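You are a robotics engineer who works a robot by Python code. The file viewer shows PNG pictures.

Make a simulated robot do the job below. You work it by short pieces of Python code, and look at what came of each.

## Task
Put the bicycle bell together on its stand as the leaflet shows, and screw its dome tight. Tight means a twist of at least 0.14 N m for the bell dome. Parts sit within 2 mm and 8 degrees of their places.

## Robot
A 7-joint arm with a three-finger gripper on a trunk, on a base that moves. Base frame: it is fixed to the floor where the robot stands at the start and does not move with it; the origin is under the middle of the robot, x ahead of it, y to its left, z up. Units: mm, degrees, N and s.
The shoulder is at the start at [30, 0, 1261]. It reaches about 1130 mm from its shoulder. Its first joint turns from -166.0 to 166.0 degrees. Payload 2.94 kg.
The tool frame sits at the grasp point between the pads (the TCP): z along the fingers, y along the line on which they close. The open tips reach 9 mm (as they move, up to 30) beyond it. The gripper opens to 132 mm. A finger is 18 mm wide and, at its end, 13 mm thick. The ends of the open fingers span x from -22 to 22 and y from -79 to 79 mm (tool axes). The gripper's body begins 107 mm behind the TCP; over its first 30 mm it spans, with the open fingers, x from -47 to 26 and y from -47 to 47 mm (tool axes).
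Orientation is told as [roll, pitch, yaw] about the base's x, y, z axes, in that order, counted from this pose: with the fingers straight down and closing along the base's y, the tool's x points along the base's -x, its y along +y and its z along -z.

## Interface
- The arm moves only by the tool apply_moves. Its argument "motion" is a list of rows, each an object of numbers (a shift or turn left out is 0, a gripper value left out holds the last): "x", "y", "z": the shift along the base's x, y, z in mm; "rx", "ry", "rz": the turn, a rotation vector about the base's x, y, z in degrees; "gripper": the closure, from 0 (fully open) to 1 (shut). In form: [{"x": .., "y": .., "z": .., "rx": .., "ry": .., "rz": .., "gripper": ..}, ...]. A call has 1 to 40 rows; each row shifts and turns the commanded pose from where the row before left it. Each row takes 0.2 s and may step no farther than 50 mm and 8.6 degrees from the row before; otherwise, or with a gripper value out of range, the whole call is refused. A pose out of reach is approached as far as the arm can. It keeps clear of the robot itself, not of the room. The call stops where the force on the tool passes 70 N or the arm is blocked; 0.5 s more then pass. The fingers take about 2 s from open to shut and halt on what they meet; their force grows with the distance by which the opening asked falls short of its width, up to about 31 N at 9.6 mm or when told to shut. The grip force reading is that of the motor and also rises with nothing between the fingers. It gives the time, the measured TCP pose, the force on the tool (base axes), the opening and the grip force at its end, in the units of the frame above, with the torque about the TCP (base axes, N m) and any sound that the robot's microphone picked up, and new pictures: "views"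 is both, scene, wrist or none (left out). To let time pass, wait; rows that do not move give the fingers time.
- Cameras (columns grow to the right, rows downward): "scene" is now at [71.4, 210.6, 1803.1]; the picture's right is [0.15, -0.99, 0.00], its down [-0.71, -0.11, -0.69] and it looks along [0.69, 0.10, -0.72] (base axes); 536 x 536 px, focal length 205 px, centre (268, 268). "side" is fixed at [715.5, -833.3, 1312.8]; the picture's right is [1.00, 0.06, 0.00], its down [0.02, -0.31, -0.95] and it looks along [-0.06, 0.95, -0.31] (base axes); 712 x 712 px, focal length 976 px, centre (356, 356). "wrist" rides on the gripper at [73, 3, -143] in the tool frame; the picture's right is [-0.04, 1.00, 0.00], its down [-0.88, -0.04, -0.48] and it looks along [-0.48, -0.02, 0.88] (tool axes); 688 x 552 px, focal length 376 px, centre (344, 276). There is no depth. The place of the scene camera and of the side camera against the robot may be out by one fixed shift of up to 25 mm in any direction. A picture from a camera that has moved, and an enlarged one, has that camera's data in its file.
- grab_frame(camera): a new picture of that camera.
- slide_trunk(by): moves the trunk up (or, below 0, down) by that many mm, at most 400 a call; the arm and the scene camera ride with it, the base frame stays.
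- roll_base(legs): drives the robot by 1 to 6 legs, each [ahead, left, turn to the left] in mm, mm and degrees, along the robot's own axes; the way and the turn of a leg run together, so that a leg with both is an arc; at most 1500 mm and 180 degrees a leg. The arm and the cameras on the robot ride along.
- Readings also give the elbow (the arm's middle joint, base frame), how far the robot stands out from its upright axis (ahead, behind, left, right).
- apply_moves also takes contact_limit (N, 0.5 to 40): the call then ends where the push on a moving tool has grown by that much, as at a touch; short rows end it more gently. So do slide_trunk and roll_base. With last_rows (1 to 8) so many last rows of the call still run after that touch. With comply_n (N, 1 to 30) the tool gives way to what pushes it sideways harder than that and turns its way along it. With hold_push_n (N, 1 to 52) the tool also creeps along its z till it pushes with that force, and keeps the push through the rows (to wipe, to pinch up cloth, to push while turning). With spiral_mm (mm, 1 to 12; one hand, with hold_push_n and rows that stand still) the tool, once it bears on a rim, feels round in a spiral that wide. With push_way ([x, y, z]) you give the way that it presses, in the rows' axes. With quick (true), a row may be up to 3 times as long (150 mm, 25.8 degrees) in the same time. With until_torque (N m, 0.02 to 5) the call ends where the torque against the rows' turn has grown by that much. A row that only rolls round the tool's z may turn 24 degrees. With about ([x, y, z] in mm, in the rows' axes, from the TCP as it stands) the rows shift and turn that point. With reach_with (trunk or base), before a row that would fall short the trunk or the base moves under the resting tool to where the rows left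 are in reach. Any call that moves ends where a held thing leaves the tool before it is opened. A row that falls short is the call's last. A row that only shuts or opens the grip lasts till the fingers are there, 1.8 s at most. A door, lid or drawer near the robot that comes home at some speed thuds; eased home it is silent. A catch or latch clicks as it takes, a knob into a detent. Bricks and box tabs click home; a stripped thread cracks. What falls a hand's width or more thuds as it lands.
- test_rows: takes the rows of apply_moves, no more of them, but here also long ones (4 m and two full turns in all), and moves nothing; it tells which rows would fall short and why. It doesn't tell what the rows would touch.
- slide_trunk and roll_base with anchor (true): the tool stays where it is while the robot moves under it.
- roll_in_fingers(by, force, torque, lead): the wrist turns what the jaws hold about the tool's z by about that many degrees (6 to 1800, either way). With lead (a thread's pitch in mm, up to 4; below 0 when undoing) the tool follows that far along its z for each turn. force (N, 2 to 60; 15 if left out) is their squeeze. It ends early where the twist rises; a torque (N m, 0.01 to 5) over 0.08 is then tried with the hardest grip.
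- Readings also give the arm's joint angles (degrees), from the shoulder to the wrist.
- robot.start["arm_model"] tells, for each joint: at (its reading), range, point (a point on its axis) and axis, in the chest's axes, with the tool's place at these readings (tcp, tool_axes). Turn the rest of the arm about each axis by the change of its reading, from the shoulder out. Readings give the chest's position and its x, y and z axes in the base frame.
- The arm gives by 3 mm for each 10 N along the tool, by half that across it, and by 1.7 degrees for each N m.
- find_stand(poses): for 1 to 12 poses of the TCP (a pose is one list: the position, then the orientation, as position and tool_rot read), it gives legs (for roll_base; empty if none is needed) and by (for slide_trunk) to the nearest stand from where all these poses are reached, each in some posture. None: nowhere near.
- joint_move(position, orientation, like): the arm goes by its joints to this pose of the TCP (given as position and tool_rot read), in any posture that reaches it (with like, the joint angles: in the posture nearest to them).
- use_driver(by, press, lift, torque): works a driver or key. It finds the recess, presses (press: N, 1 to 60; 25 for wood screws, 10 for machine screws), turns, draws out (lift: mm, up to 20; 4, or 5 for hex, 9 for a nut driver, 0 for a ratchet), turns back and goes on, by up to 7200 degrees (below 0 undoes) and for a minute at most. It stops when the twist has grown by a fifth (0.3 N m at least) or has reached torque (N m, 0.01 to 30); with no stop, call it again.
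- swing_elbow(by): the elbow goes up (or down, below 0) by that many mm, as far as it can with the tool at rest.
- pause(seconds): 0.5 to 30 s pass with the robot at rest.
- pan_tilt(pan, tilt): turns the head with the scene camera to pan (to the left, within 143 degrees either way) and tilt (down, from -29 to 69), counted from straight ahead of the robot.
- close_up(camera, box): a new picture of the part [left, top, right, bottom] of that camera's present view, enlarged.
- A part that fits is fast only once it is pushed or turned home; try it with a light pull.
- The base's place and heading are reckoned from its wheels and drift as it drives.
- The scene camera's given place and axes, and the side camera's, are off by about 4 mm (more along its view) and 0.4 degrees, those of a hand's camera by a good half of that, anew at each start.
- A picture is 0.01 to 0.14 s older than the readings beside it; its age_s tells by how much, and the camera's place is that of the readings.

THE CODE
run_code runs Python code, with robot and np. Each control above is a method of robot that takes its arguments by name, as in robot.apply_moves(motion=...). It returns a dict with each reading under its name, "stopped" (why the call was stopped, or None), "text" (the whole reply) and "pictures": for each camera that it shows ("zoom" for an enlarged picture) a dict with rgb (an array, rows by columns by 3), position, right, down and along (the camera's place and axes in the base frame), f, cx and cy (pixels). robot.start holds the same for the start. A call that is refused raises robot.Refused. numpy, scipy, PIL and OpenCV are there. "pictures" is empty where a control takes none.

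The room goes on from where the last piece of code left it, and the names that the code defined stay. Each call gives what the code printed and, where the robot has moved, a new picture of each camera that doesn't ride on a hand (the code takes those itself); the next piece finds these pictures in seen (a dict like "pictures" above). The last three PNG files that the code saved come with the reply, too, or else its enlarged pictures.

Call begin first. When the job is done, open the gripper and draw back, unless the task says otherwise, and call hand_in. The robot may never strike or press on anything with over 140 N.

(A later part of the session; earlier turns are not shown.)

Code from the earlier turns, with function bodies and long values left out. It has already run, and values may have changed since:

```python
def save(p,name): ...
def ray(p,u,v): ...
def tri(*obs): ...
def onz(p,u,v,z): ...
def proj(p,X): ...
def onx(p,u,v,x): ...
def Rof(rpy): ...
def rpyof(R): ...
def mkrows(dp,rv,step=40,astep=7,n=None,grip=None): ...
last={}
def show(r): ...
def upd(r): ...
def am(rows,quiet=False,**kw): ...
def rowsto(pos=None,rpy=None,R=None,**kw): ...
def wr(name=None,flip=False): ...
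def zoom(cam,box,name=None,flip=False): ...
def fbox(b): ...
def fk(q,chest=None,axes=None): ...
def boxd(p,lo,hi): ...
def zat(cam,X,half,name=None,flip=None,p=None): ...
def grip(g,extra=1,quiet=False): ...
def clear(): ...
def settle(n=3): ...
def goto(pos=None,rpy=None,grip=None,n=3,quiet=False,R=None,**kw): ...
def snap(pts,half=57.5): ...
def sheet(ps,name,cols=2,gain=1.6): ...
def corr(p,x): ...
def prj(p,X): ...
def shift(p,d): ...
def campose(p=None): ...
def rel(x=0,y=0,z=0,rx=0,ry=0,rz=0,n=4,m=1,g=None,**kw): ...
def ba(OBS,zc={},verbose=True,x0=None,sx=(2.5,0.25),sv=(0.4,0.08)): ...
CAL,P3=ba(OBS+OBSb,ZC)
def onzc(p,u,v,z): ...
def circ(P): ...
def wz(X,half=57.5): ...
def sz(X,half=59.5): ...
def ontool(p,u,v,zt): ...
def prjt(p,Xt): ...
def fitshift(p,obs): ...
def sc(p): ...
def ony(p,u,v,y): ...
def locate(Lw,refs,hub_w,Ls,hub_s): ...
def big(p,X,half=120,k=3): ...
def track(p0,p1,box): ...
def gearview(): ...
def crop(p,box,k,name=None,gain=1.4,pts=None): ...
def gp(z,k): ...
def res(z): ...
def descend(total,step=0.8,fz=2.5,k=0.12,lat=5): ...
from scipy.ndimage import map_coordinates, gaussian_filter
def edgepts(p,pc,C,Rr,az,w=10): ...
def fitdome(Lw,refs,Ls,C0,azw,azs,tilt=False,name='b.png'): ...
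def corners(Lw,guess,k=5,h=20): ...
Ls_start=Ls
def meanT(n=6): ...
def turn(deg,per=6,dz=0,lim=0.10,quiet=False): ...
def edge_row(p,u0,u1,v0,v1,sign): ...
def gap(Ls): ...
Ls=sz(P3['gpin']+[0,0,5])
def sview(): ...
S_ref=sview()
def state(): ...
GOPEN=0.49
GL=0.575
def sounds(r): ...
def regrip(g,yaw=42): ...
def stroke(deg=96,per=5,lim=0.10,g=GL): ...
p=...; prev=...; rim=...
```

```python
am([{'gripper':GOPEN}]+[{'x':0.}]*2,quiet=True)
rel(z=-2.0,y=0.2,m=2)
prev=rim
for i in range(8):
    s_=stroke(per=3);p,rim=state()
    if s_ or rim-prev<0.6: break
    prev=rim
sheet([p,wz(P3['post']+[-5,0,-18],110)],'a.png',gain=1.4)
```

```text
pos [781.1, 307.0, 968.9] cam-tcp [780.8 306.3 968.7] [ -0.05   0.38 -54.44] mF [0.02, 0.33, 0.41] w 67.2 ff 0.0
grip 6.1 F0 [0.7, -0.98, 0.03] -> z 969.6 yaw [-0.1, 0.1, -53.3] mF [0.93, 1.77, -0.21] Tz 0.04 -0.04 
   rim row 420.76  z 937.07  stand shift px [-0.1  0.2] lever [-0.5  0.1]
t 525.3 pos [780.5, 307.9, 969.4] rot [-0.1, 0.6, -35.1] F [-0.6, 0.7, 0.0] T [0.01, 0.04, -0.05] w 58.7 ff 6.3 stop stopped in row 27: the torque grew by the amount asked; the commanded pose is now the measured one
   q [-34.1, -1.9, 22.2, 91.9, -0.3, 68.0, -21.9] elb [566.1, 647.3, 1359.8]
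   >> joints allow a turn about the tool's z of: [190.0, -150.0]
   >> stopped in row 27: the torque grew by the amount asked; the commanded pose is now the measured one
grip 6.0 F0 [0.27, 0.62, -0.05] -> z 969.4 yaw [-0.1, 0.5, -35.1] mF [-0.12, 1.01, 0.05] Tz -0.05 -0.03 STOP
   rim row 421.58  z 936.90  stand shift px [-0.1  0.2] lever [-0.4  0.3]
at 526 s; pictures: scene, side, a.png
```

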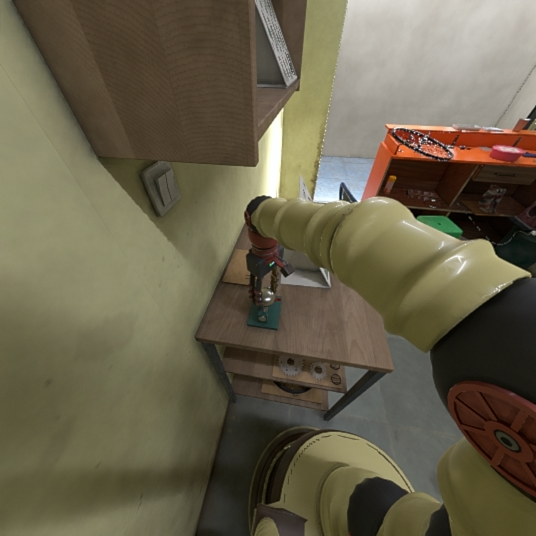

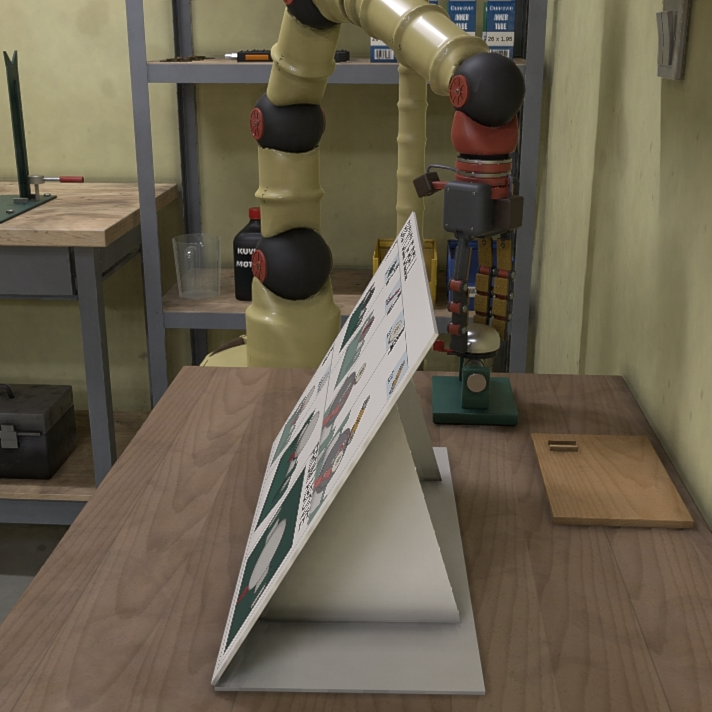

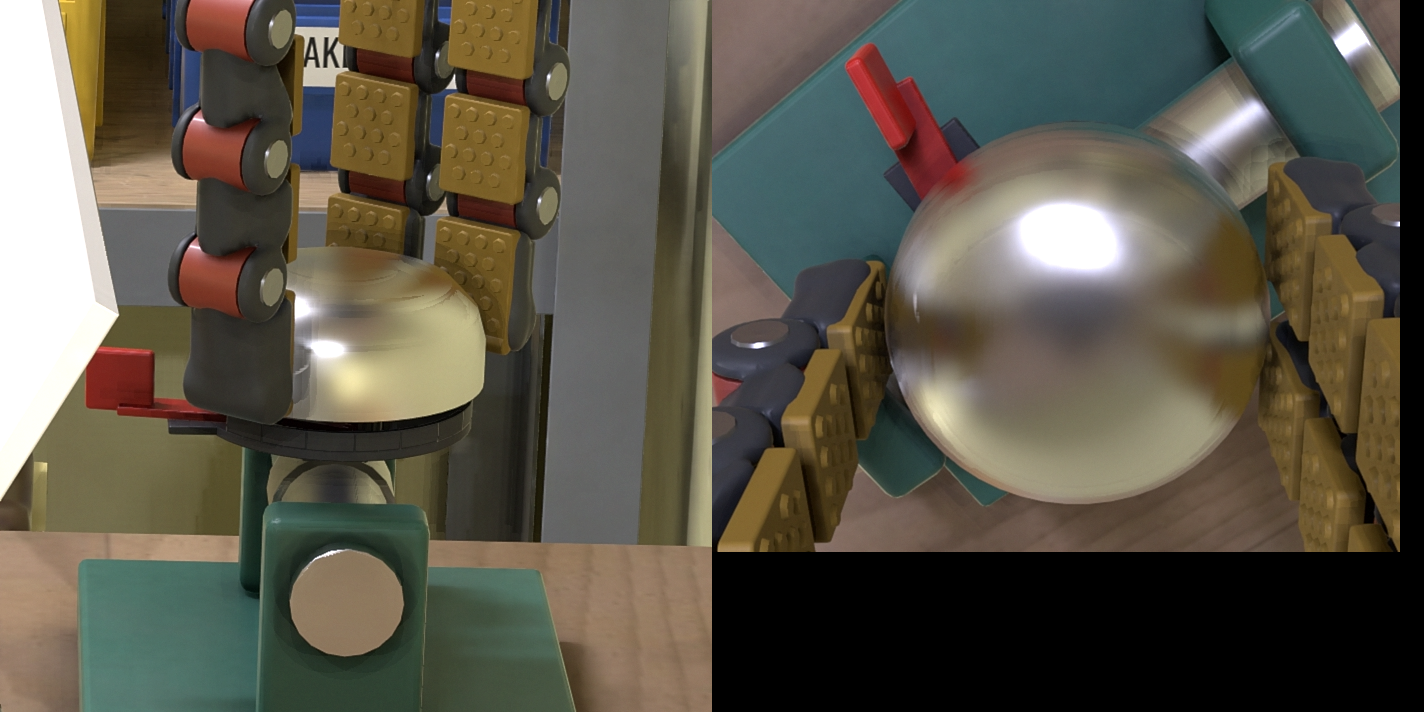

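```python
am([{'gripper':GOPEN}]+[{'x':0.}]*2,quiet=True)
am([{'rz':7.5}]*9+[{'x':0.}]*2,quiet=True)
F_,T_=meanT(16);Tz0=T_[2];print('zero',F_,T_)
r=am([{'gripper':0.59}]+[{'x':0.}]*5,quiet=True);print(r['finger_force'],r['tool_rot'])
print('gripped',meanT(10))
log=[]
def tighten(step,nmax,target):
    for i in range(nmax):
        r=am([{'rz':-step}]+[{'x':0.}]*1,quiet=True);sounds(r)
        F_,T_=meanT(8);t=T_[2]-Tz0
        log.append((last['joint angles'][6],t));print('q7',last['joint angles'][6],'yaw',last['tool_rot'][2],'Tz %.3f'%t,'F',F_)
        if t>=target: return True
    return False
tighten(0.5,10,0.12)
p,rim=state()
```

```text
zero [ 0.14  0.12 -0.09] [0.011 0.002 0.01 ]
11.7 [0.1, 0.4, 32.5]
gripped (array([ 1.14, -2.78,  0.05]), array([-0.022, -0.008, -0.006]))
q7 -89.5 yaw 32.1 Tz 0.069 F [ 0.38 -0.14 -0.05]
q7 -89.1 yaw 31.8 Tz 0.061 F [ 1.31 -2.62  0.12]
q7 -88.8 yaw 31.5 Tz 0.096 F [ 1.28 -3.18 -0.18]
q7 -87.9 yaw 30.7 Tz 0.086 F [-1.76 -3.19  0.14]
q7 -87.7 yaw 30.4 Tz 0.094 F [ 0.1   0.74 -0.32]
q7 -87.2 yaw 29.9 Tz 0.058 F [ 0.42  1.12 -3.59]
q7 -86.9 yaw 29.5 Tz 0.080 F [-0.38  1.43 -3.71]
q7 -85.8 yaw 28.7 Tz 0.105 F [-2.81 -2.69 -4.14]
q7 -85.6 yaw 28.3 Tz 0.114 F [ 0.22  1.21 -4.01]
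q7 -85.2 yaw 27.9 Tz 0.115 F [ 0.44  1.41 -4.01]
   rim row 421.70  z 936.87  stand shift px [-0.4 -0. ] lever [-0.5  0.1]
at 570 s; pictures: scene, side, 944_zoom.png
```

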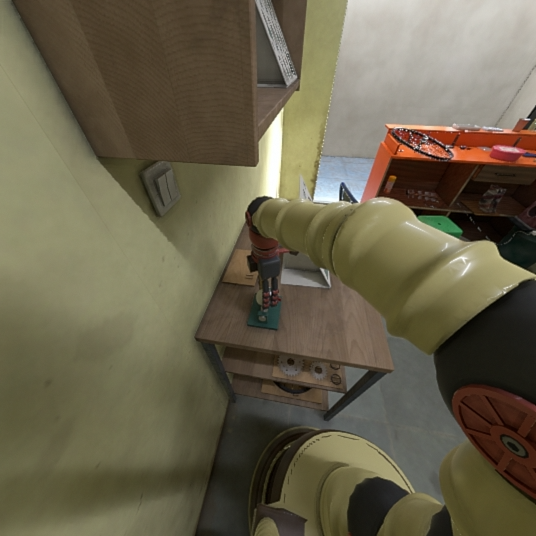

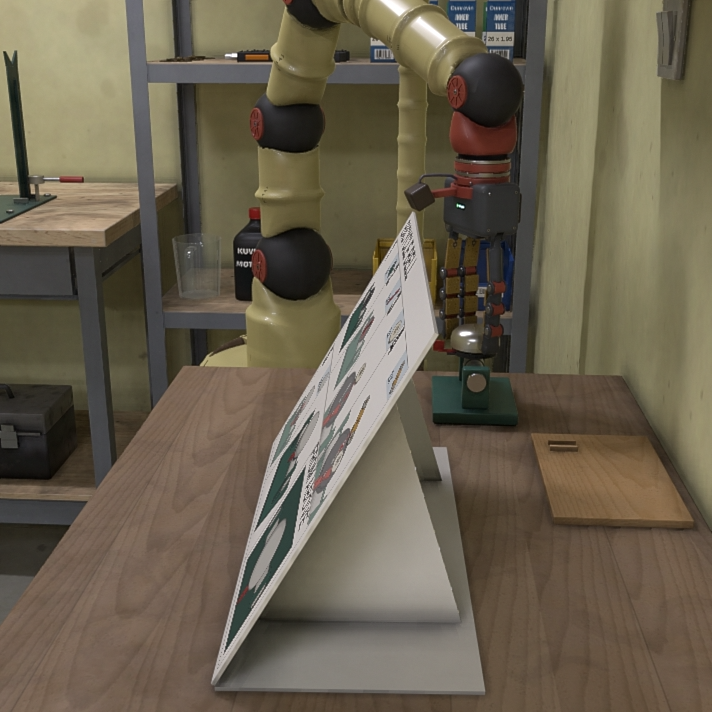

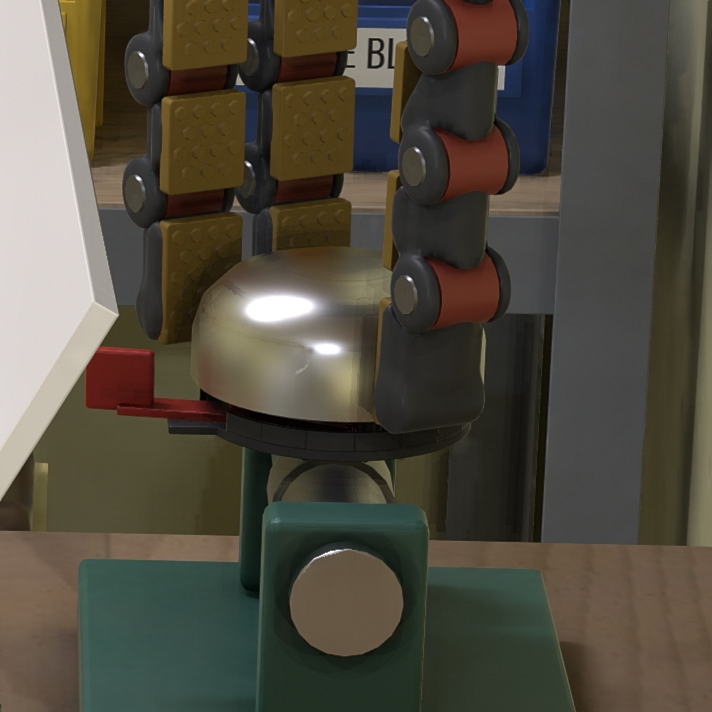

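```python
rel(z=-1.4,m=2)
for i in range(14):
    done=tighten(1.0,1,0.195)
    if i%3==2 or done: p,rim=state()
    if done: break
print(meanT(16))
```

```text
pos [780.0, 307.5, 967.6] cam-tcp [778.7 306.7 968.6] [-0.07  0.15 27.77] mF [-0.33, 1.81, 0.07] w 58.4 ff 11.8
q7 -84.0 yaw 26.8 Tz 0.125 F [ 1.06 -2.85  1.45]
q7 -83.4 yaw 26.0 Tz 0.116 F [0.66 0.41 2.25]
q7 -82.0 yaw 24.8 Tz 0.138 F [-3.34  0.4   2.52]
   rim row 421.63  z 936.88  stand shift px [-0.5  0.2] lever [-0.5  0. ]
q7 -81.3 yaw 24.0 Tz 0.131 F [-0.01  1.25  1.96]
q7 -80.2 yaw 22.8 Tz 0.130 F [0.75 1.   1.98]
q7 -79.4 yaw 22.0 Tz 0.140 F [0.68 1.27 2.35]
   rim row 421.68  z 936.87  stand shift px [-0.7  0.1] lever [-0.6  0.1]
q7 -78.0 yaw 20.8 Tz 0.168 F [-3.2   0.84  2.47]
q7 -77.2 yaw 19.9 Tz 0.160 F [1.16 1.27 2.14]
q7 -76.2 yaw 19.0 Tz 0.179 F [0.89 1.26 2.6 ]
   rim row 421.67  z 936.88  stand shift px [-0.8  0.1] lever [-0.6  0.1]
q7 -75.2 yaw 18.0 Tz 0.181 F [-0.19  1.25  0.16]
q7 -74.0 yaw 16.8 Tz 0.191 F [-3.1   0.68 -0.24]
q7 -72.9 yaw 15.9 Tz 0.169 F [ 0.78 -3.16  1.28]
   rim row 421.67  z 936.88  stand shift px [-0.8  0.1] lever [-0.5  0. ]
q7 -72.2 yaw 15.1 Tz 0.210 F [ 1.32 -3.26 -0.11]
   rim row 421.87  z 936.83  stand shift px [-0.9  0.1] lever [-0.5  0. ]
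(array([0.7 , 0.58, 0.08]), array([ 0.008, -0.038,  0.189]))
at 614 s; pictures: scene, side, 1034_zoom.png, 1063_zoom.png, 1074_zoom.png
```

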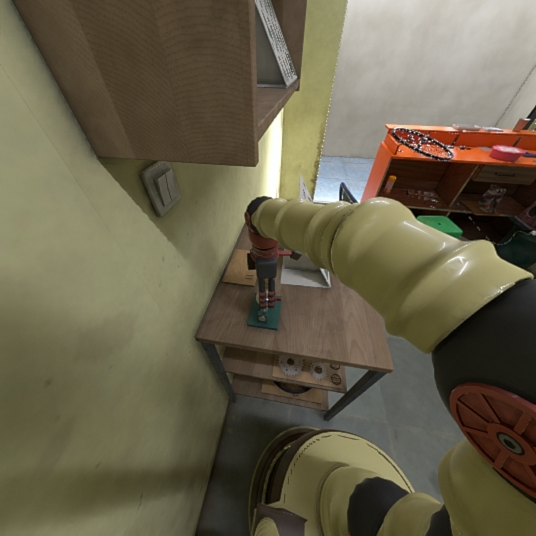

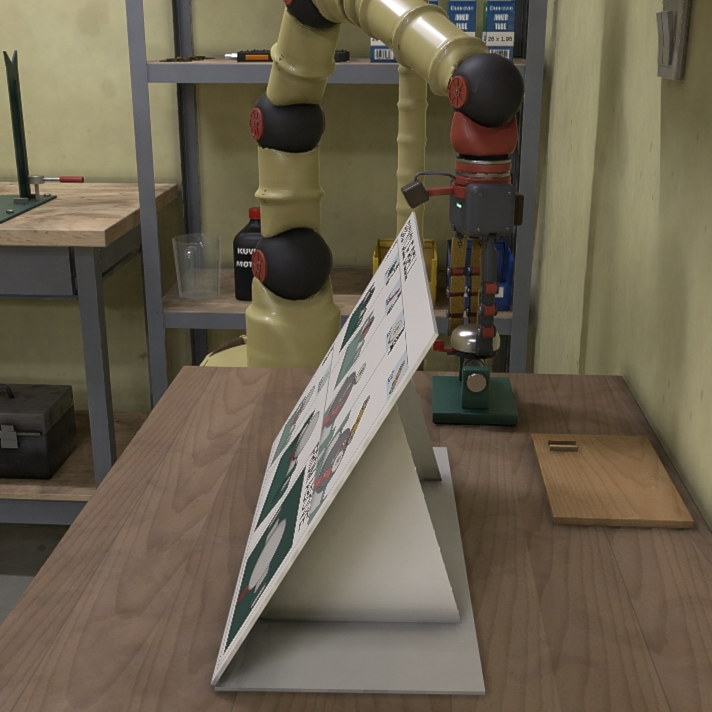

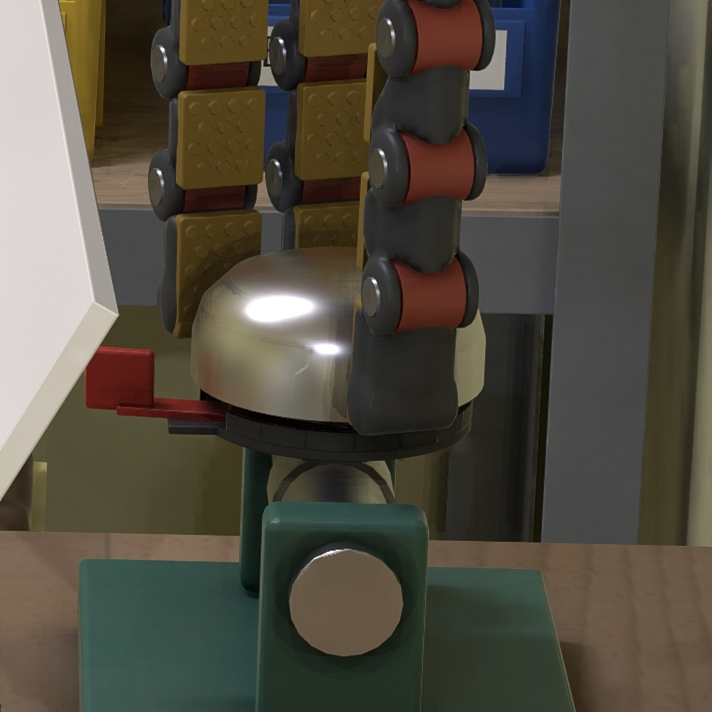

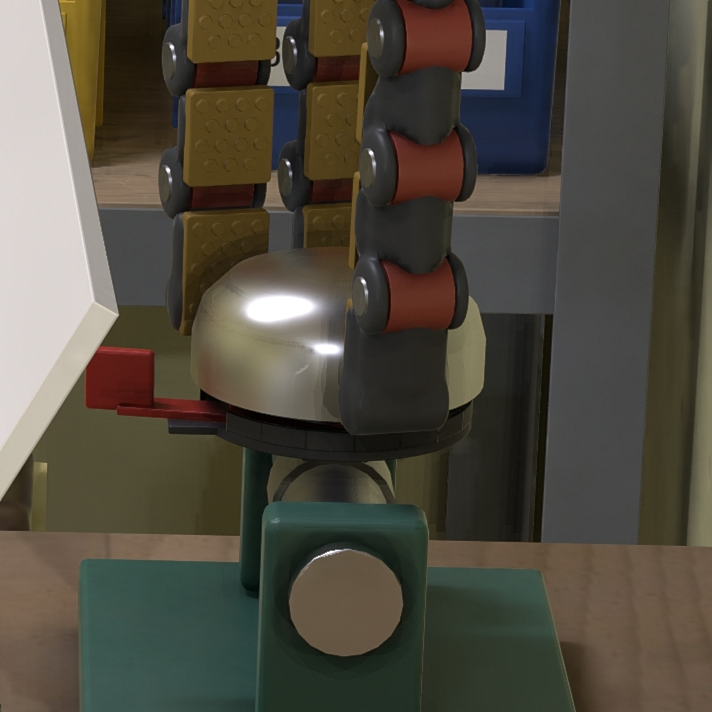

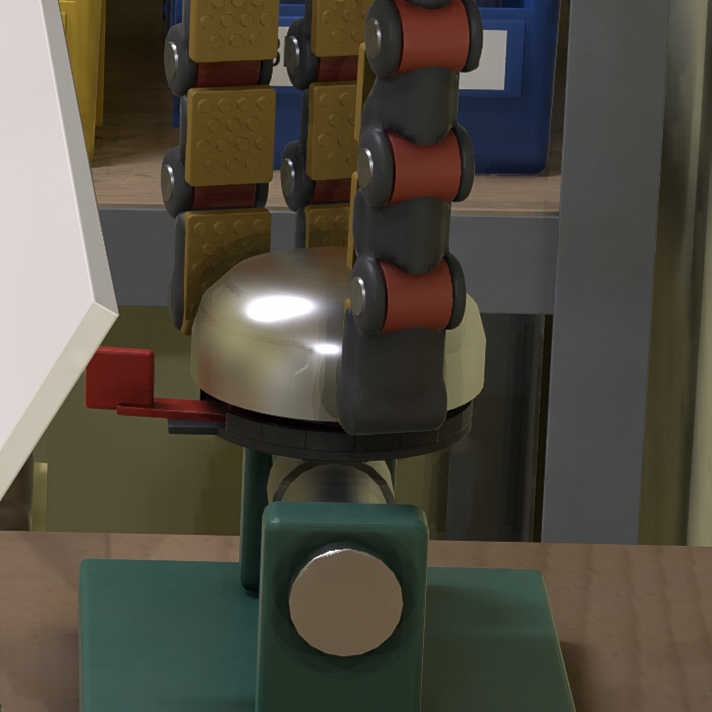

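```python
tighten(1.0,4,0.225)
Fh,Th=meanT(24);print('held',Fh,Th)
r=am([{'rz':0.3},{'x':0.}],quiet=True)
r=am([{'gripper':GOPEN}]+[{'x':0.}]*3,quiet=True);sounds(r)
Fo,To=meanT(24);print('open',Fo,To,'twist',Th[2]-To[2])
rel(z=15,m=5,n=1)
rel(z=22,m=3,n=1)
goto([775,290,1003],[0,0,0],grip=0.2);clear()
p,rim=state()
Lw=wz(P3['post']+[-8,0,-12],100)
sheet([p,Lw],'a.png',gain=1.4)
```

```text
q7 -71.1 yaw 13.9 Tz 0.200 F [0.9  0.9  2.31]
q7 -70.1 yaw 12.8 Tz 0.217 F [ 1.3  -3.24  1.94]
q7 -69.5 yaw 12.2 Tz 0.194 F [0.64 0.65 2.17]
q7 -68.1 yaw 11.1 Tz 0.200 F [-3.11  0.61  2.45]
held [-2.98  0.62  2.37] [0.05  0.053 0.184]
open [ 0.08  0.07 -0.18] [-0.002  0.001  0.001] twist 0.183
pos [779.9, 308.9, 984.0] cam-tcp [779.8 309.8 983.9] [-0.15  0.39 11.01] mF None w 66.7 ff 0.0
pos [779.5, 307.8, 1005.6] cam-tcp [ 780.7  307.9 1004.7] [-0.15  0.5  11.03] mF None w 66.7 ff 0.0
pos [775.9, 291.7, 1002.5] rot [0.2, 0.0, 0.0] w 106.1 ff 0.0 mF [-0.21, -0.52, 0.42]
   axis clearance: shelf 99 leaflet 129 wall 225 chestz 939
   rim row 421.84  z 936.84  stand shift px [-1.1  0. ] lever [-0.4 -0. ]
at 646 s; pictures: scene, side, a.png
```

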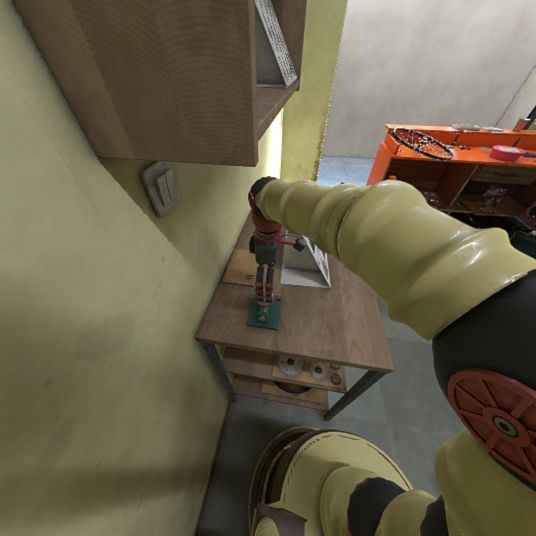

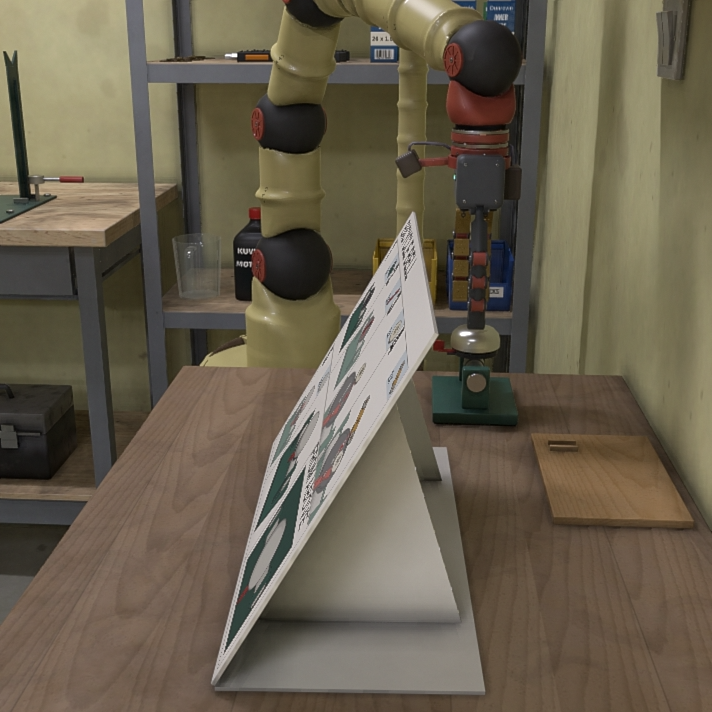

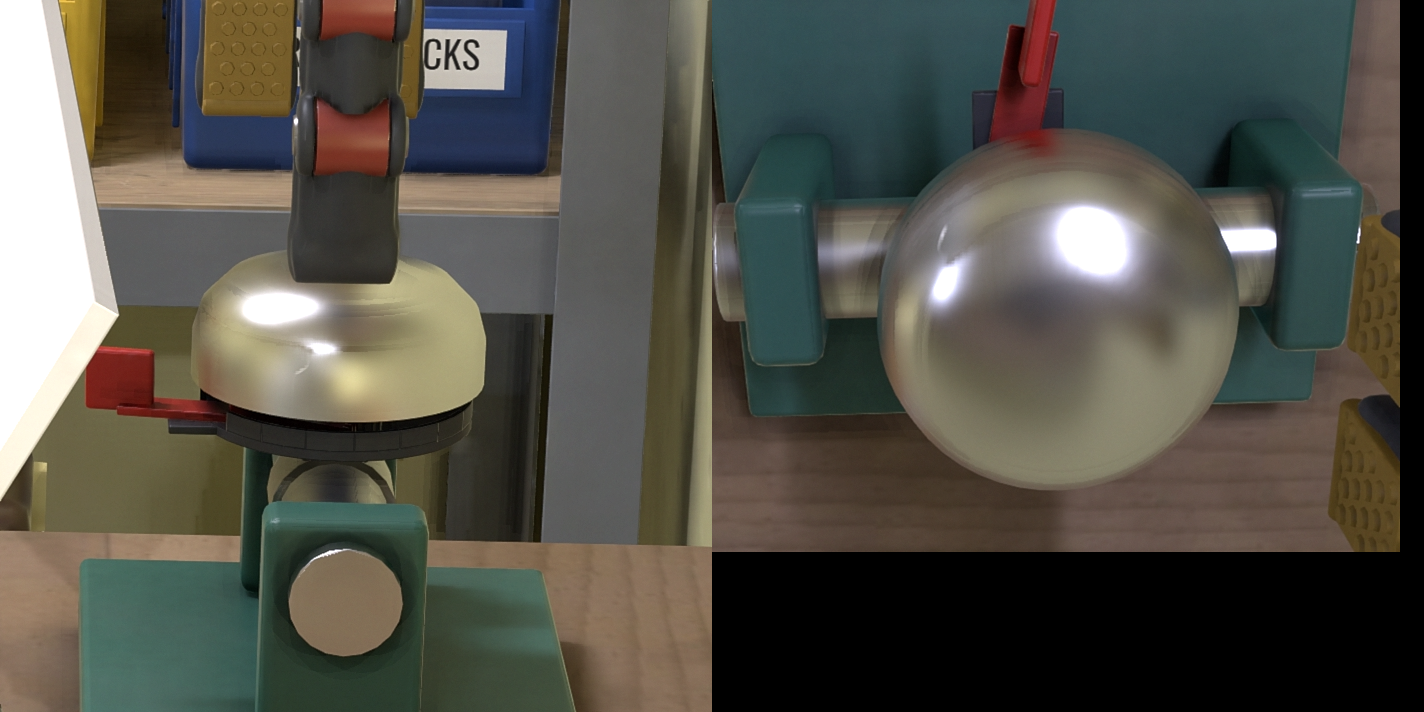

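```python
goto([740,335,1010],[0,0,-20],grip=0.0);clear()
Lw=wz(P3['post']+[-8,0,-12],100)
goto([600,370,1060],[0,0,-70]);clear()
r=robot.pause(seconds=2);upd(r);show(r)
p,rim=state()
Cz=zat('scene',[830,220,900],55)
sheet([p,Lw],'a.png',gain=1.4);save(Cz,'b.png')
```

```text
pos [738.3, 333.4, 1009.4] rot [-0.1, 0.0, -20.1] w 132.1 ff 0.0 mF [-0.33, 0.38, 0.06]
   axis clearance: shelf 112 leaflet 167 wall 261 chestz 939
pos [600.6, 372.3, 1060.3] rot [-0.3, -0.1, -69.9] w 132.1 ff 0.1 mF [-0.5, 0.04, -0.23]
   axis clearance: shelf 187 leaflet 204 wall 398 chestz 939
t 652.1 pos [600.7, 372.0, 1060.2] rot [-0.2, -0.3, -69.8] F [0.7, -0.9, -0.2] T [0.01, 0.01, -0.02] w 132.1 ff 0.0 stop None
   q [-16.0, -19.7, 18.5, 103.1, -0.1, 77.7, -5.5] elb [496.6, 773.6, 1376.0]
   >> mean force: [0.05, -0.03, 0.03]
   rim row 421.54  z 936.90  stand shift px [-1.   0.3] lever [-0.6  0. ]
at 652 s; pictures: scene, side, a.png, b.png
```

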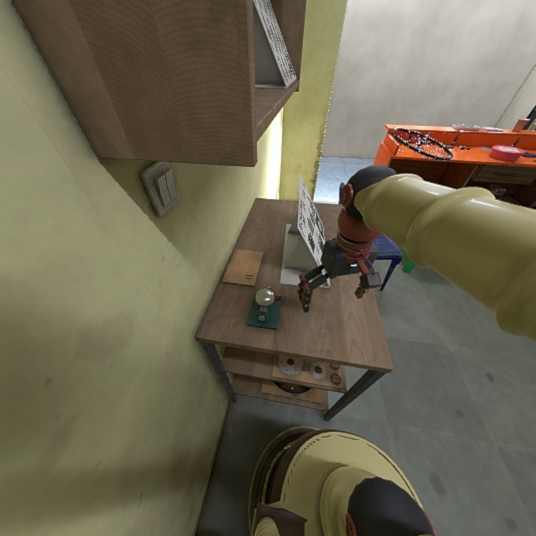

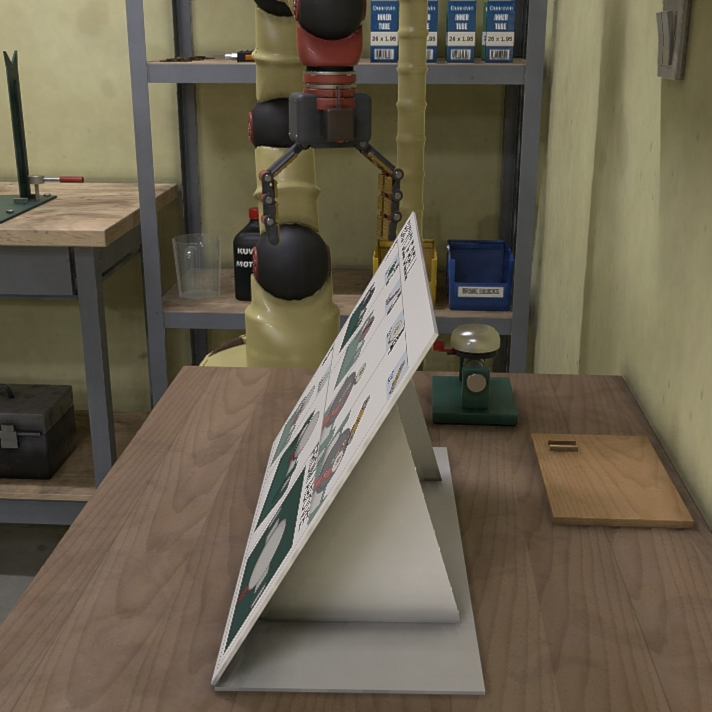

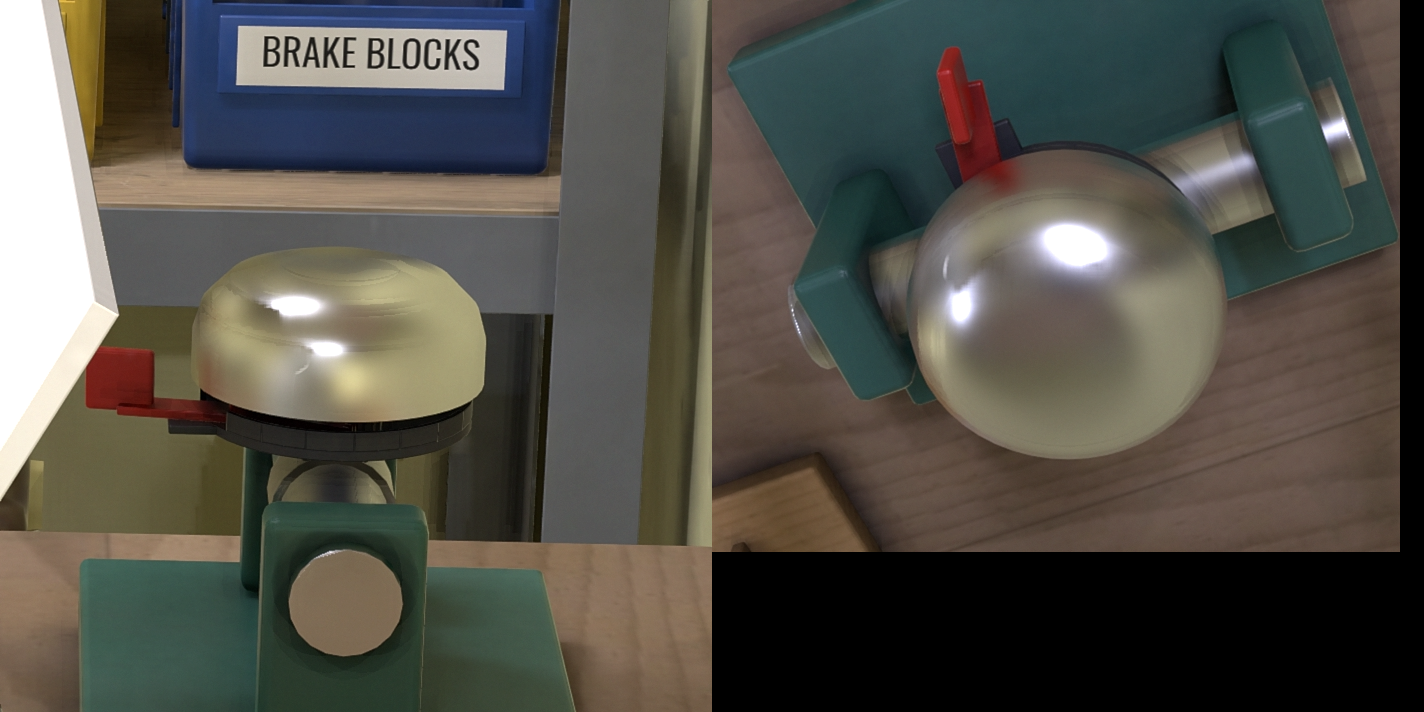

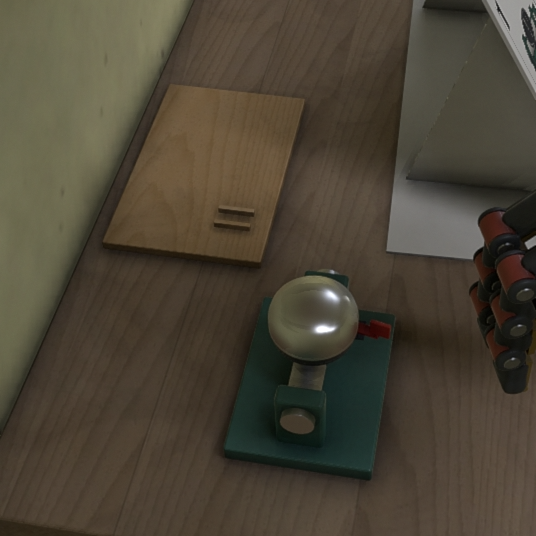

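Request:
hand_in()

```text
Handed in.
```

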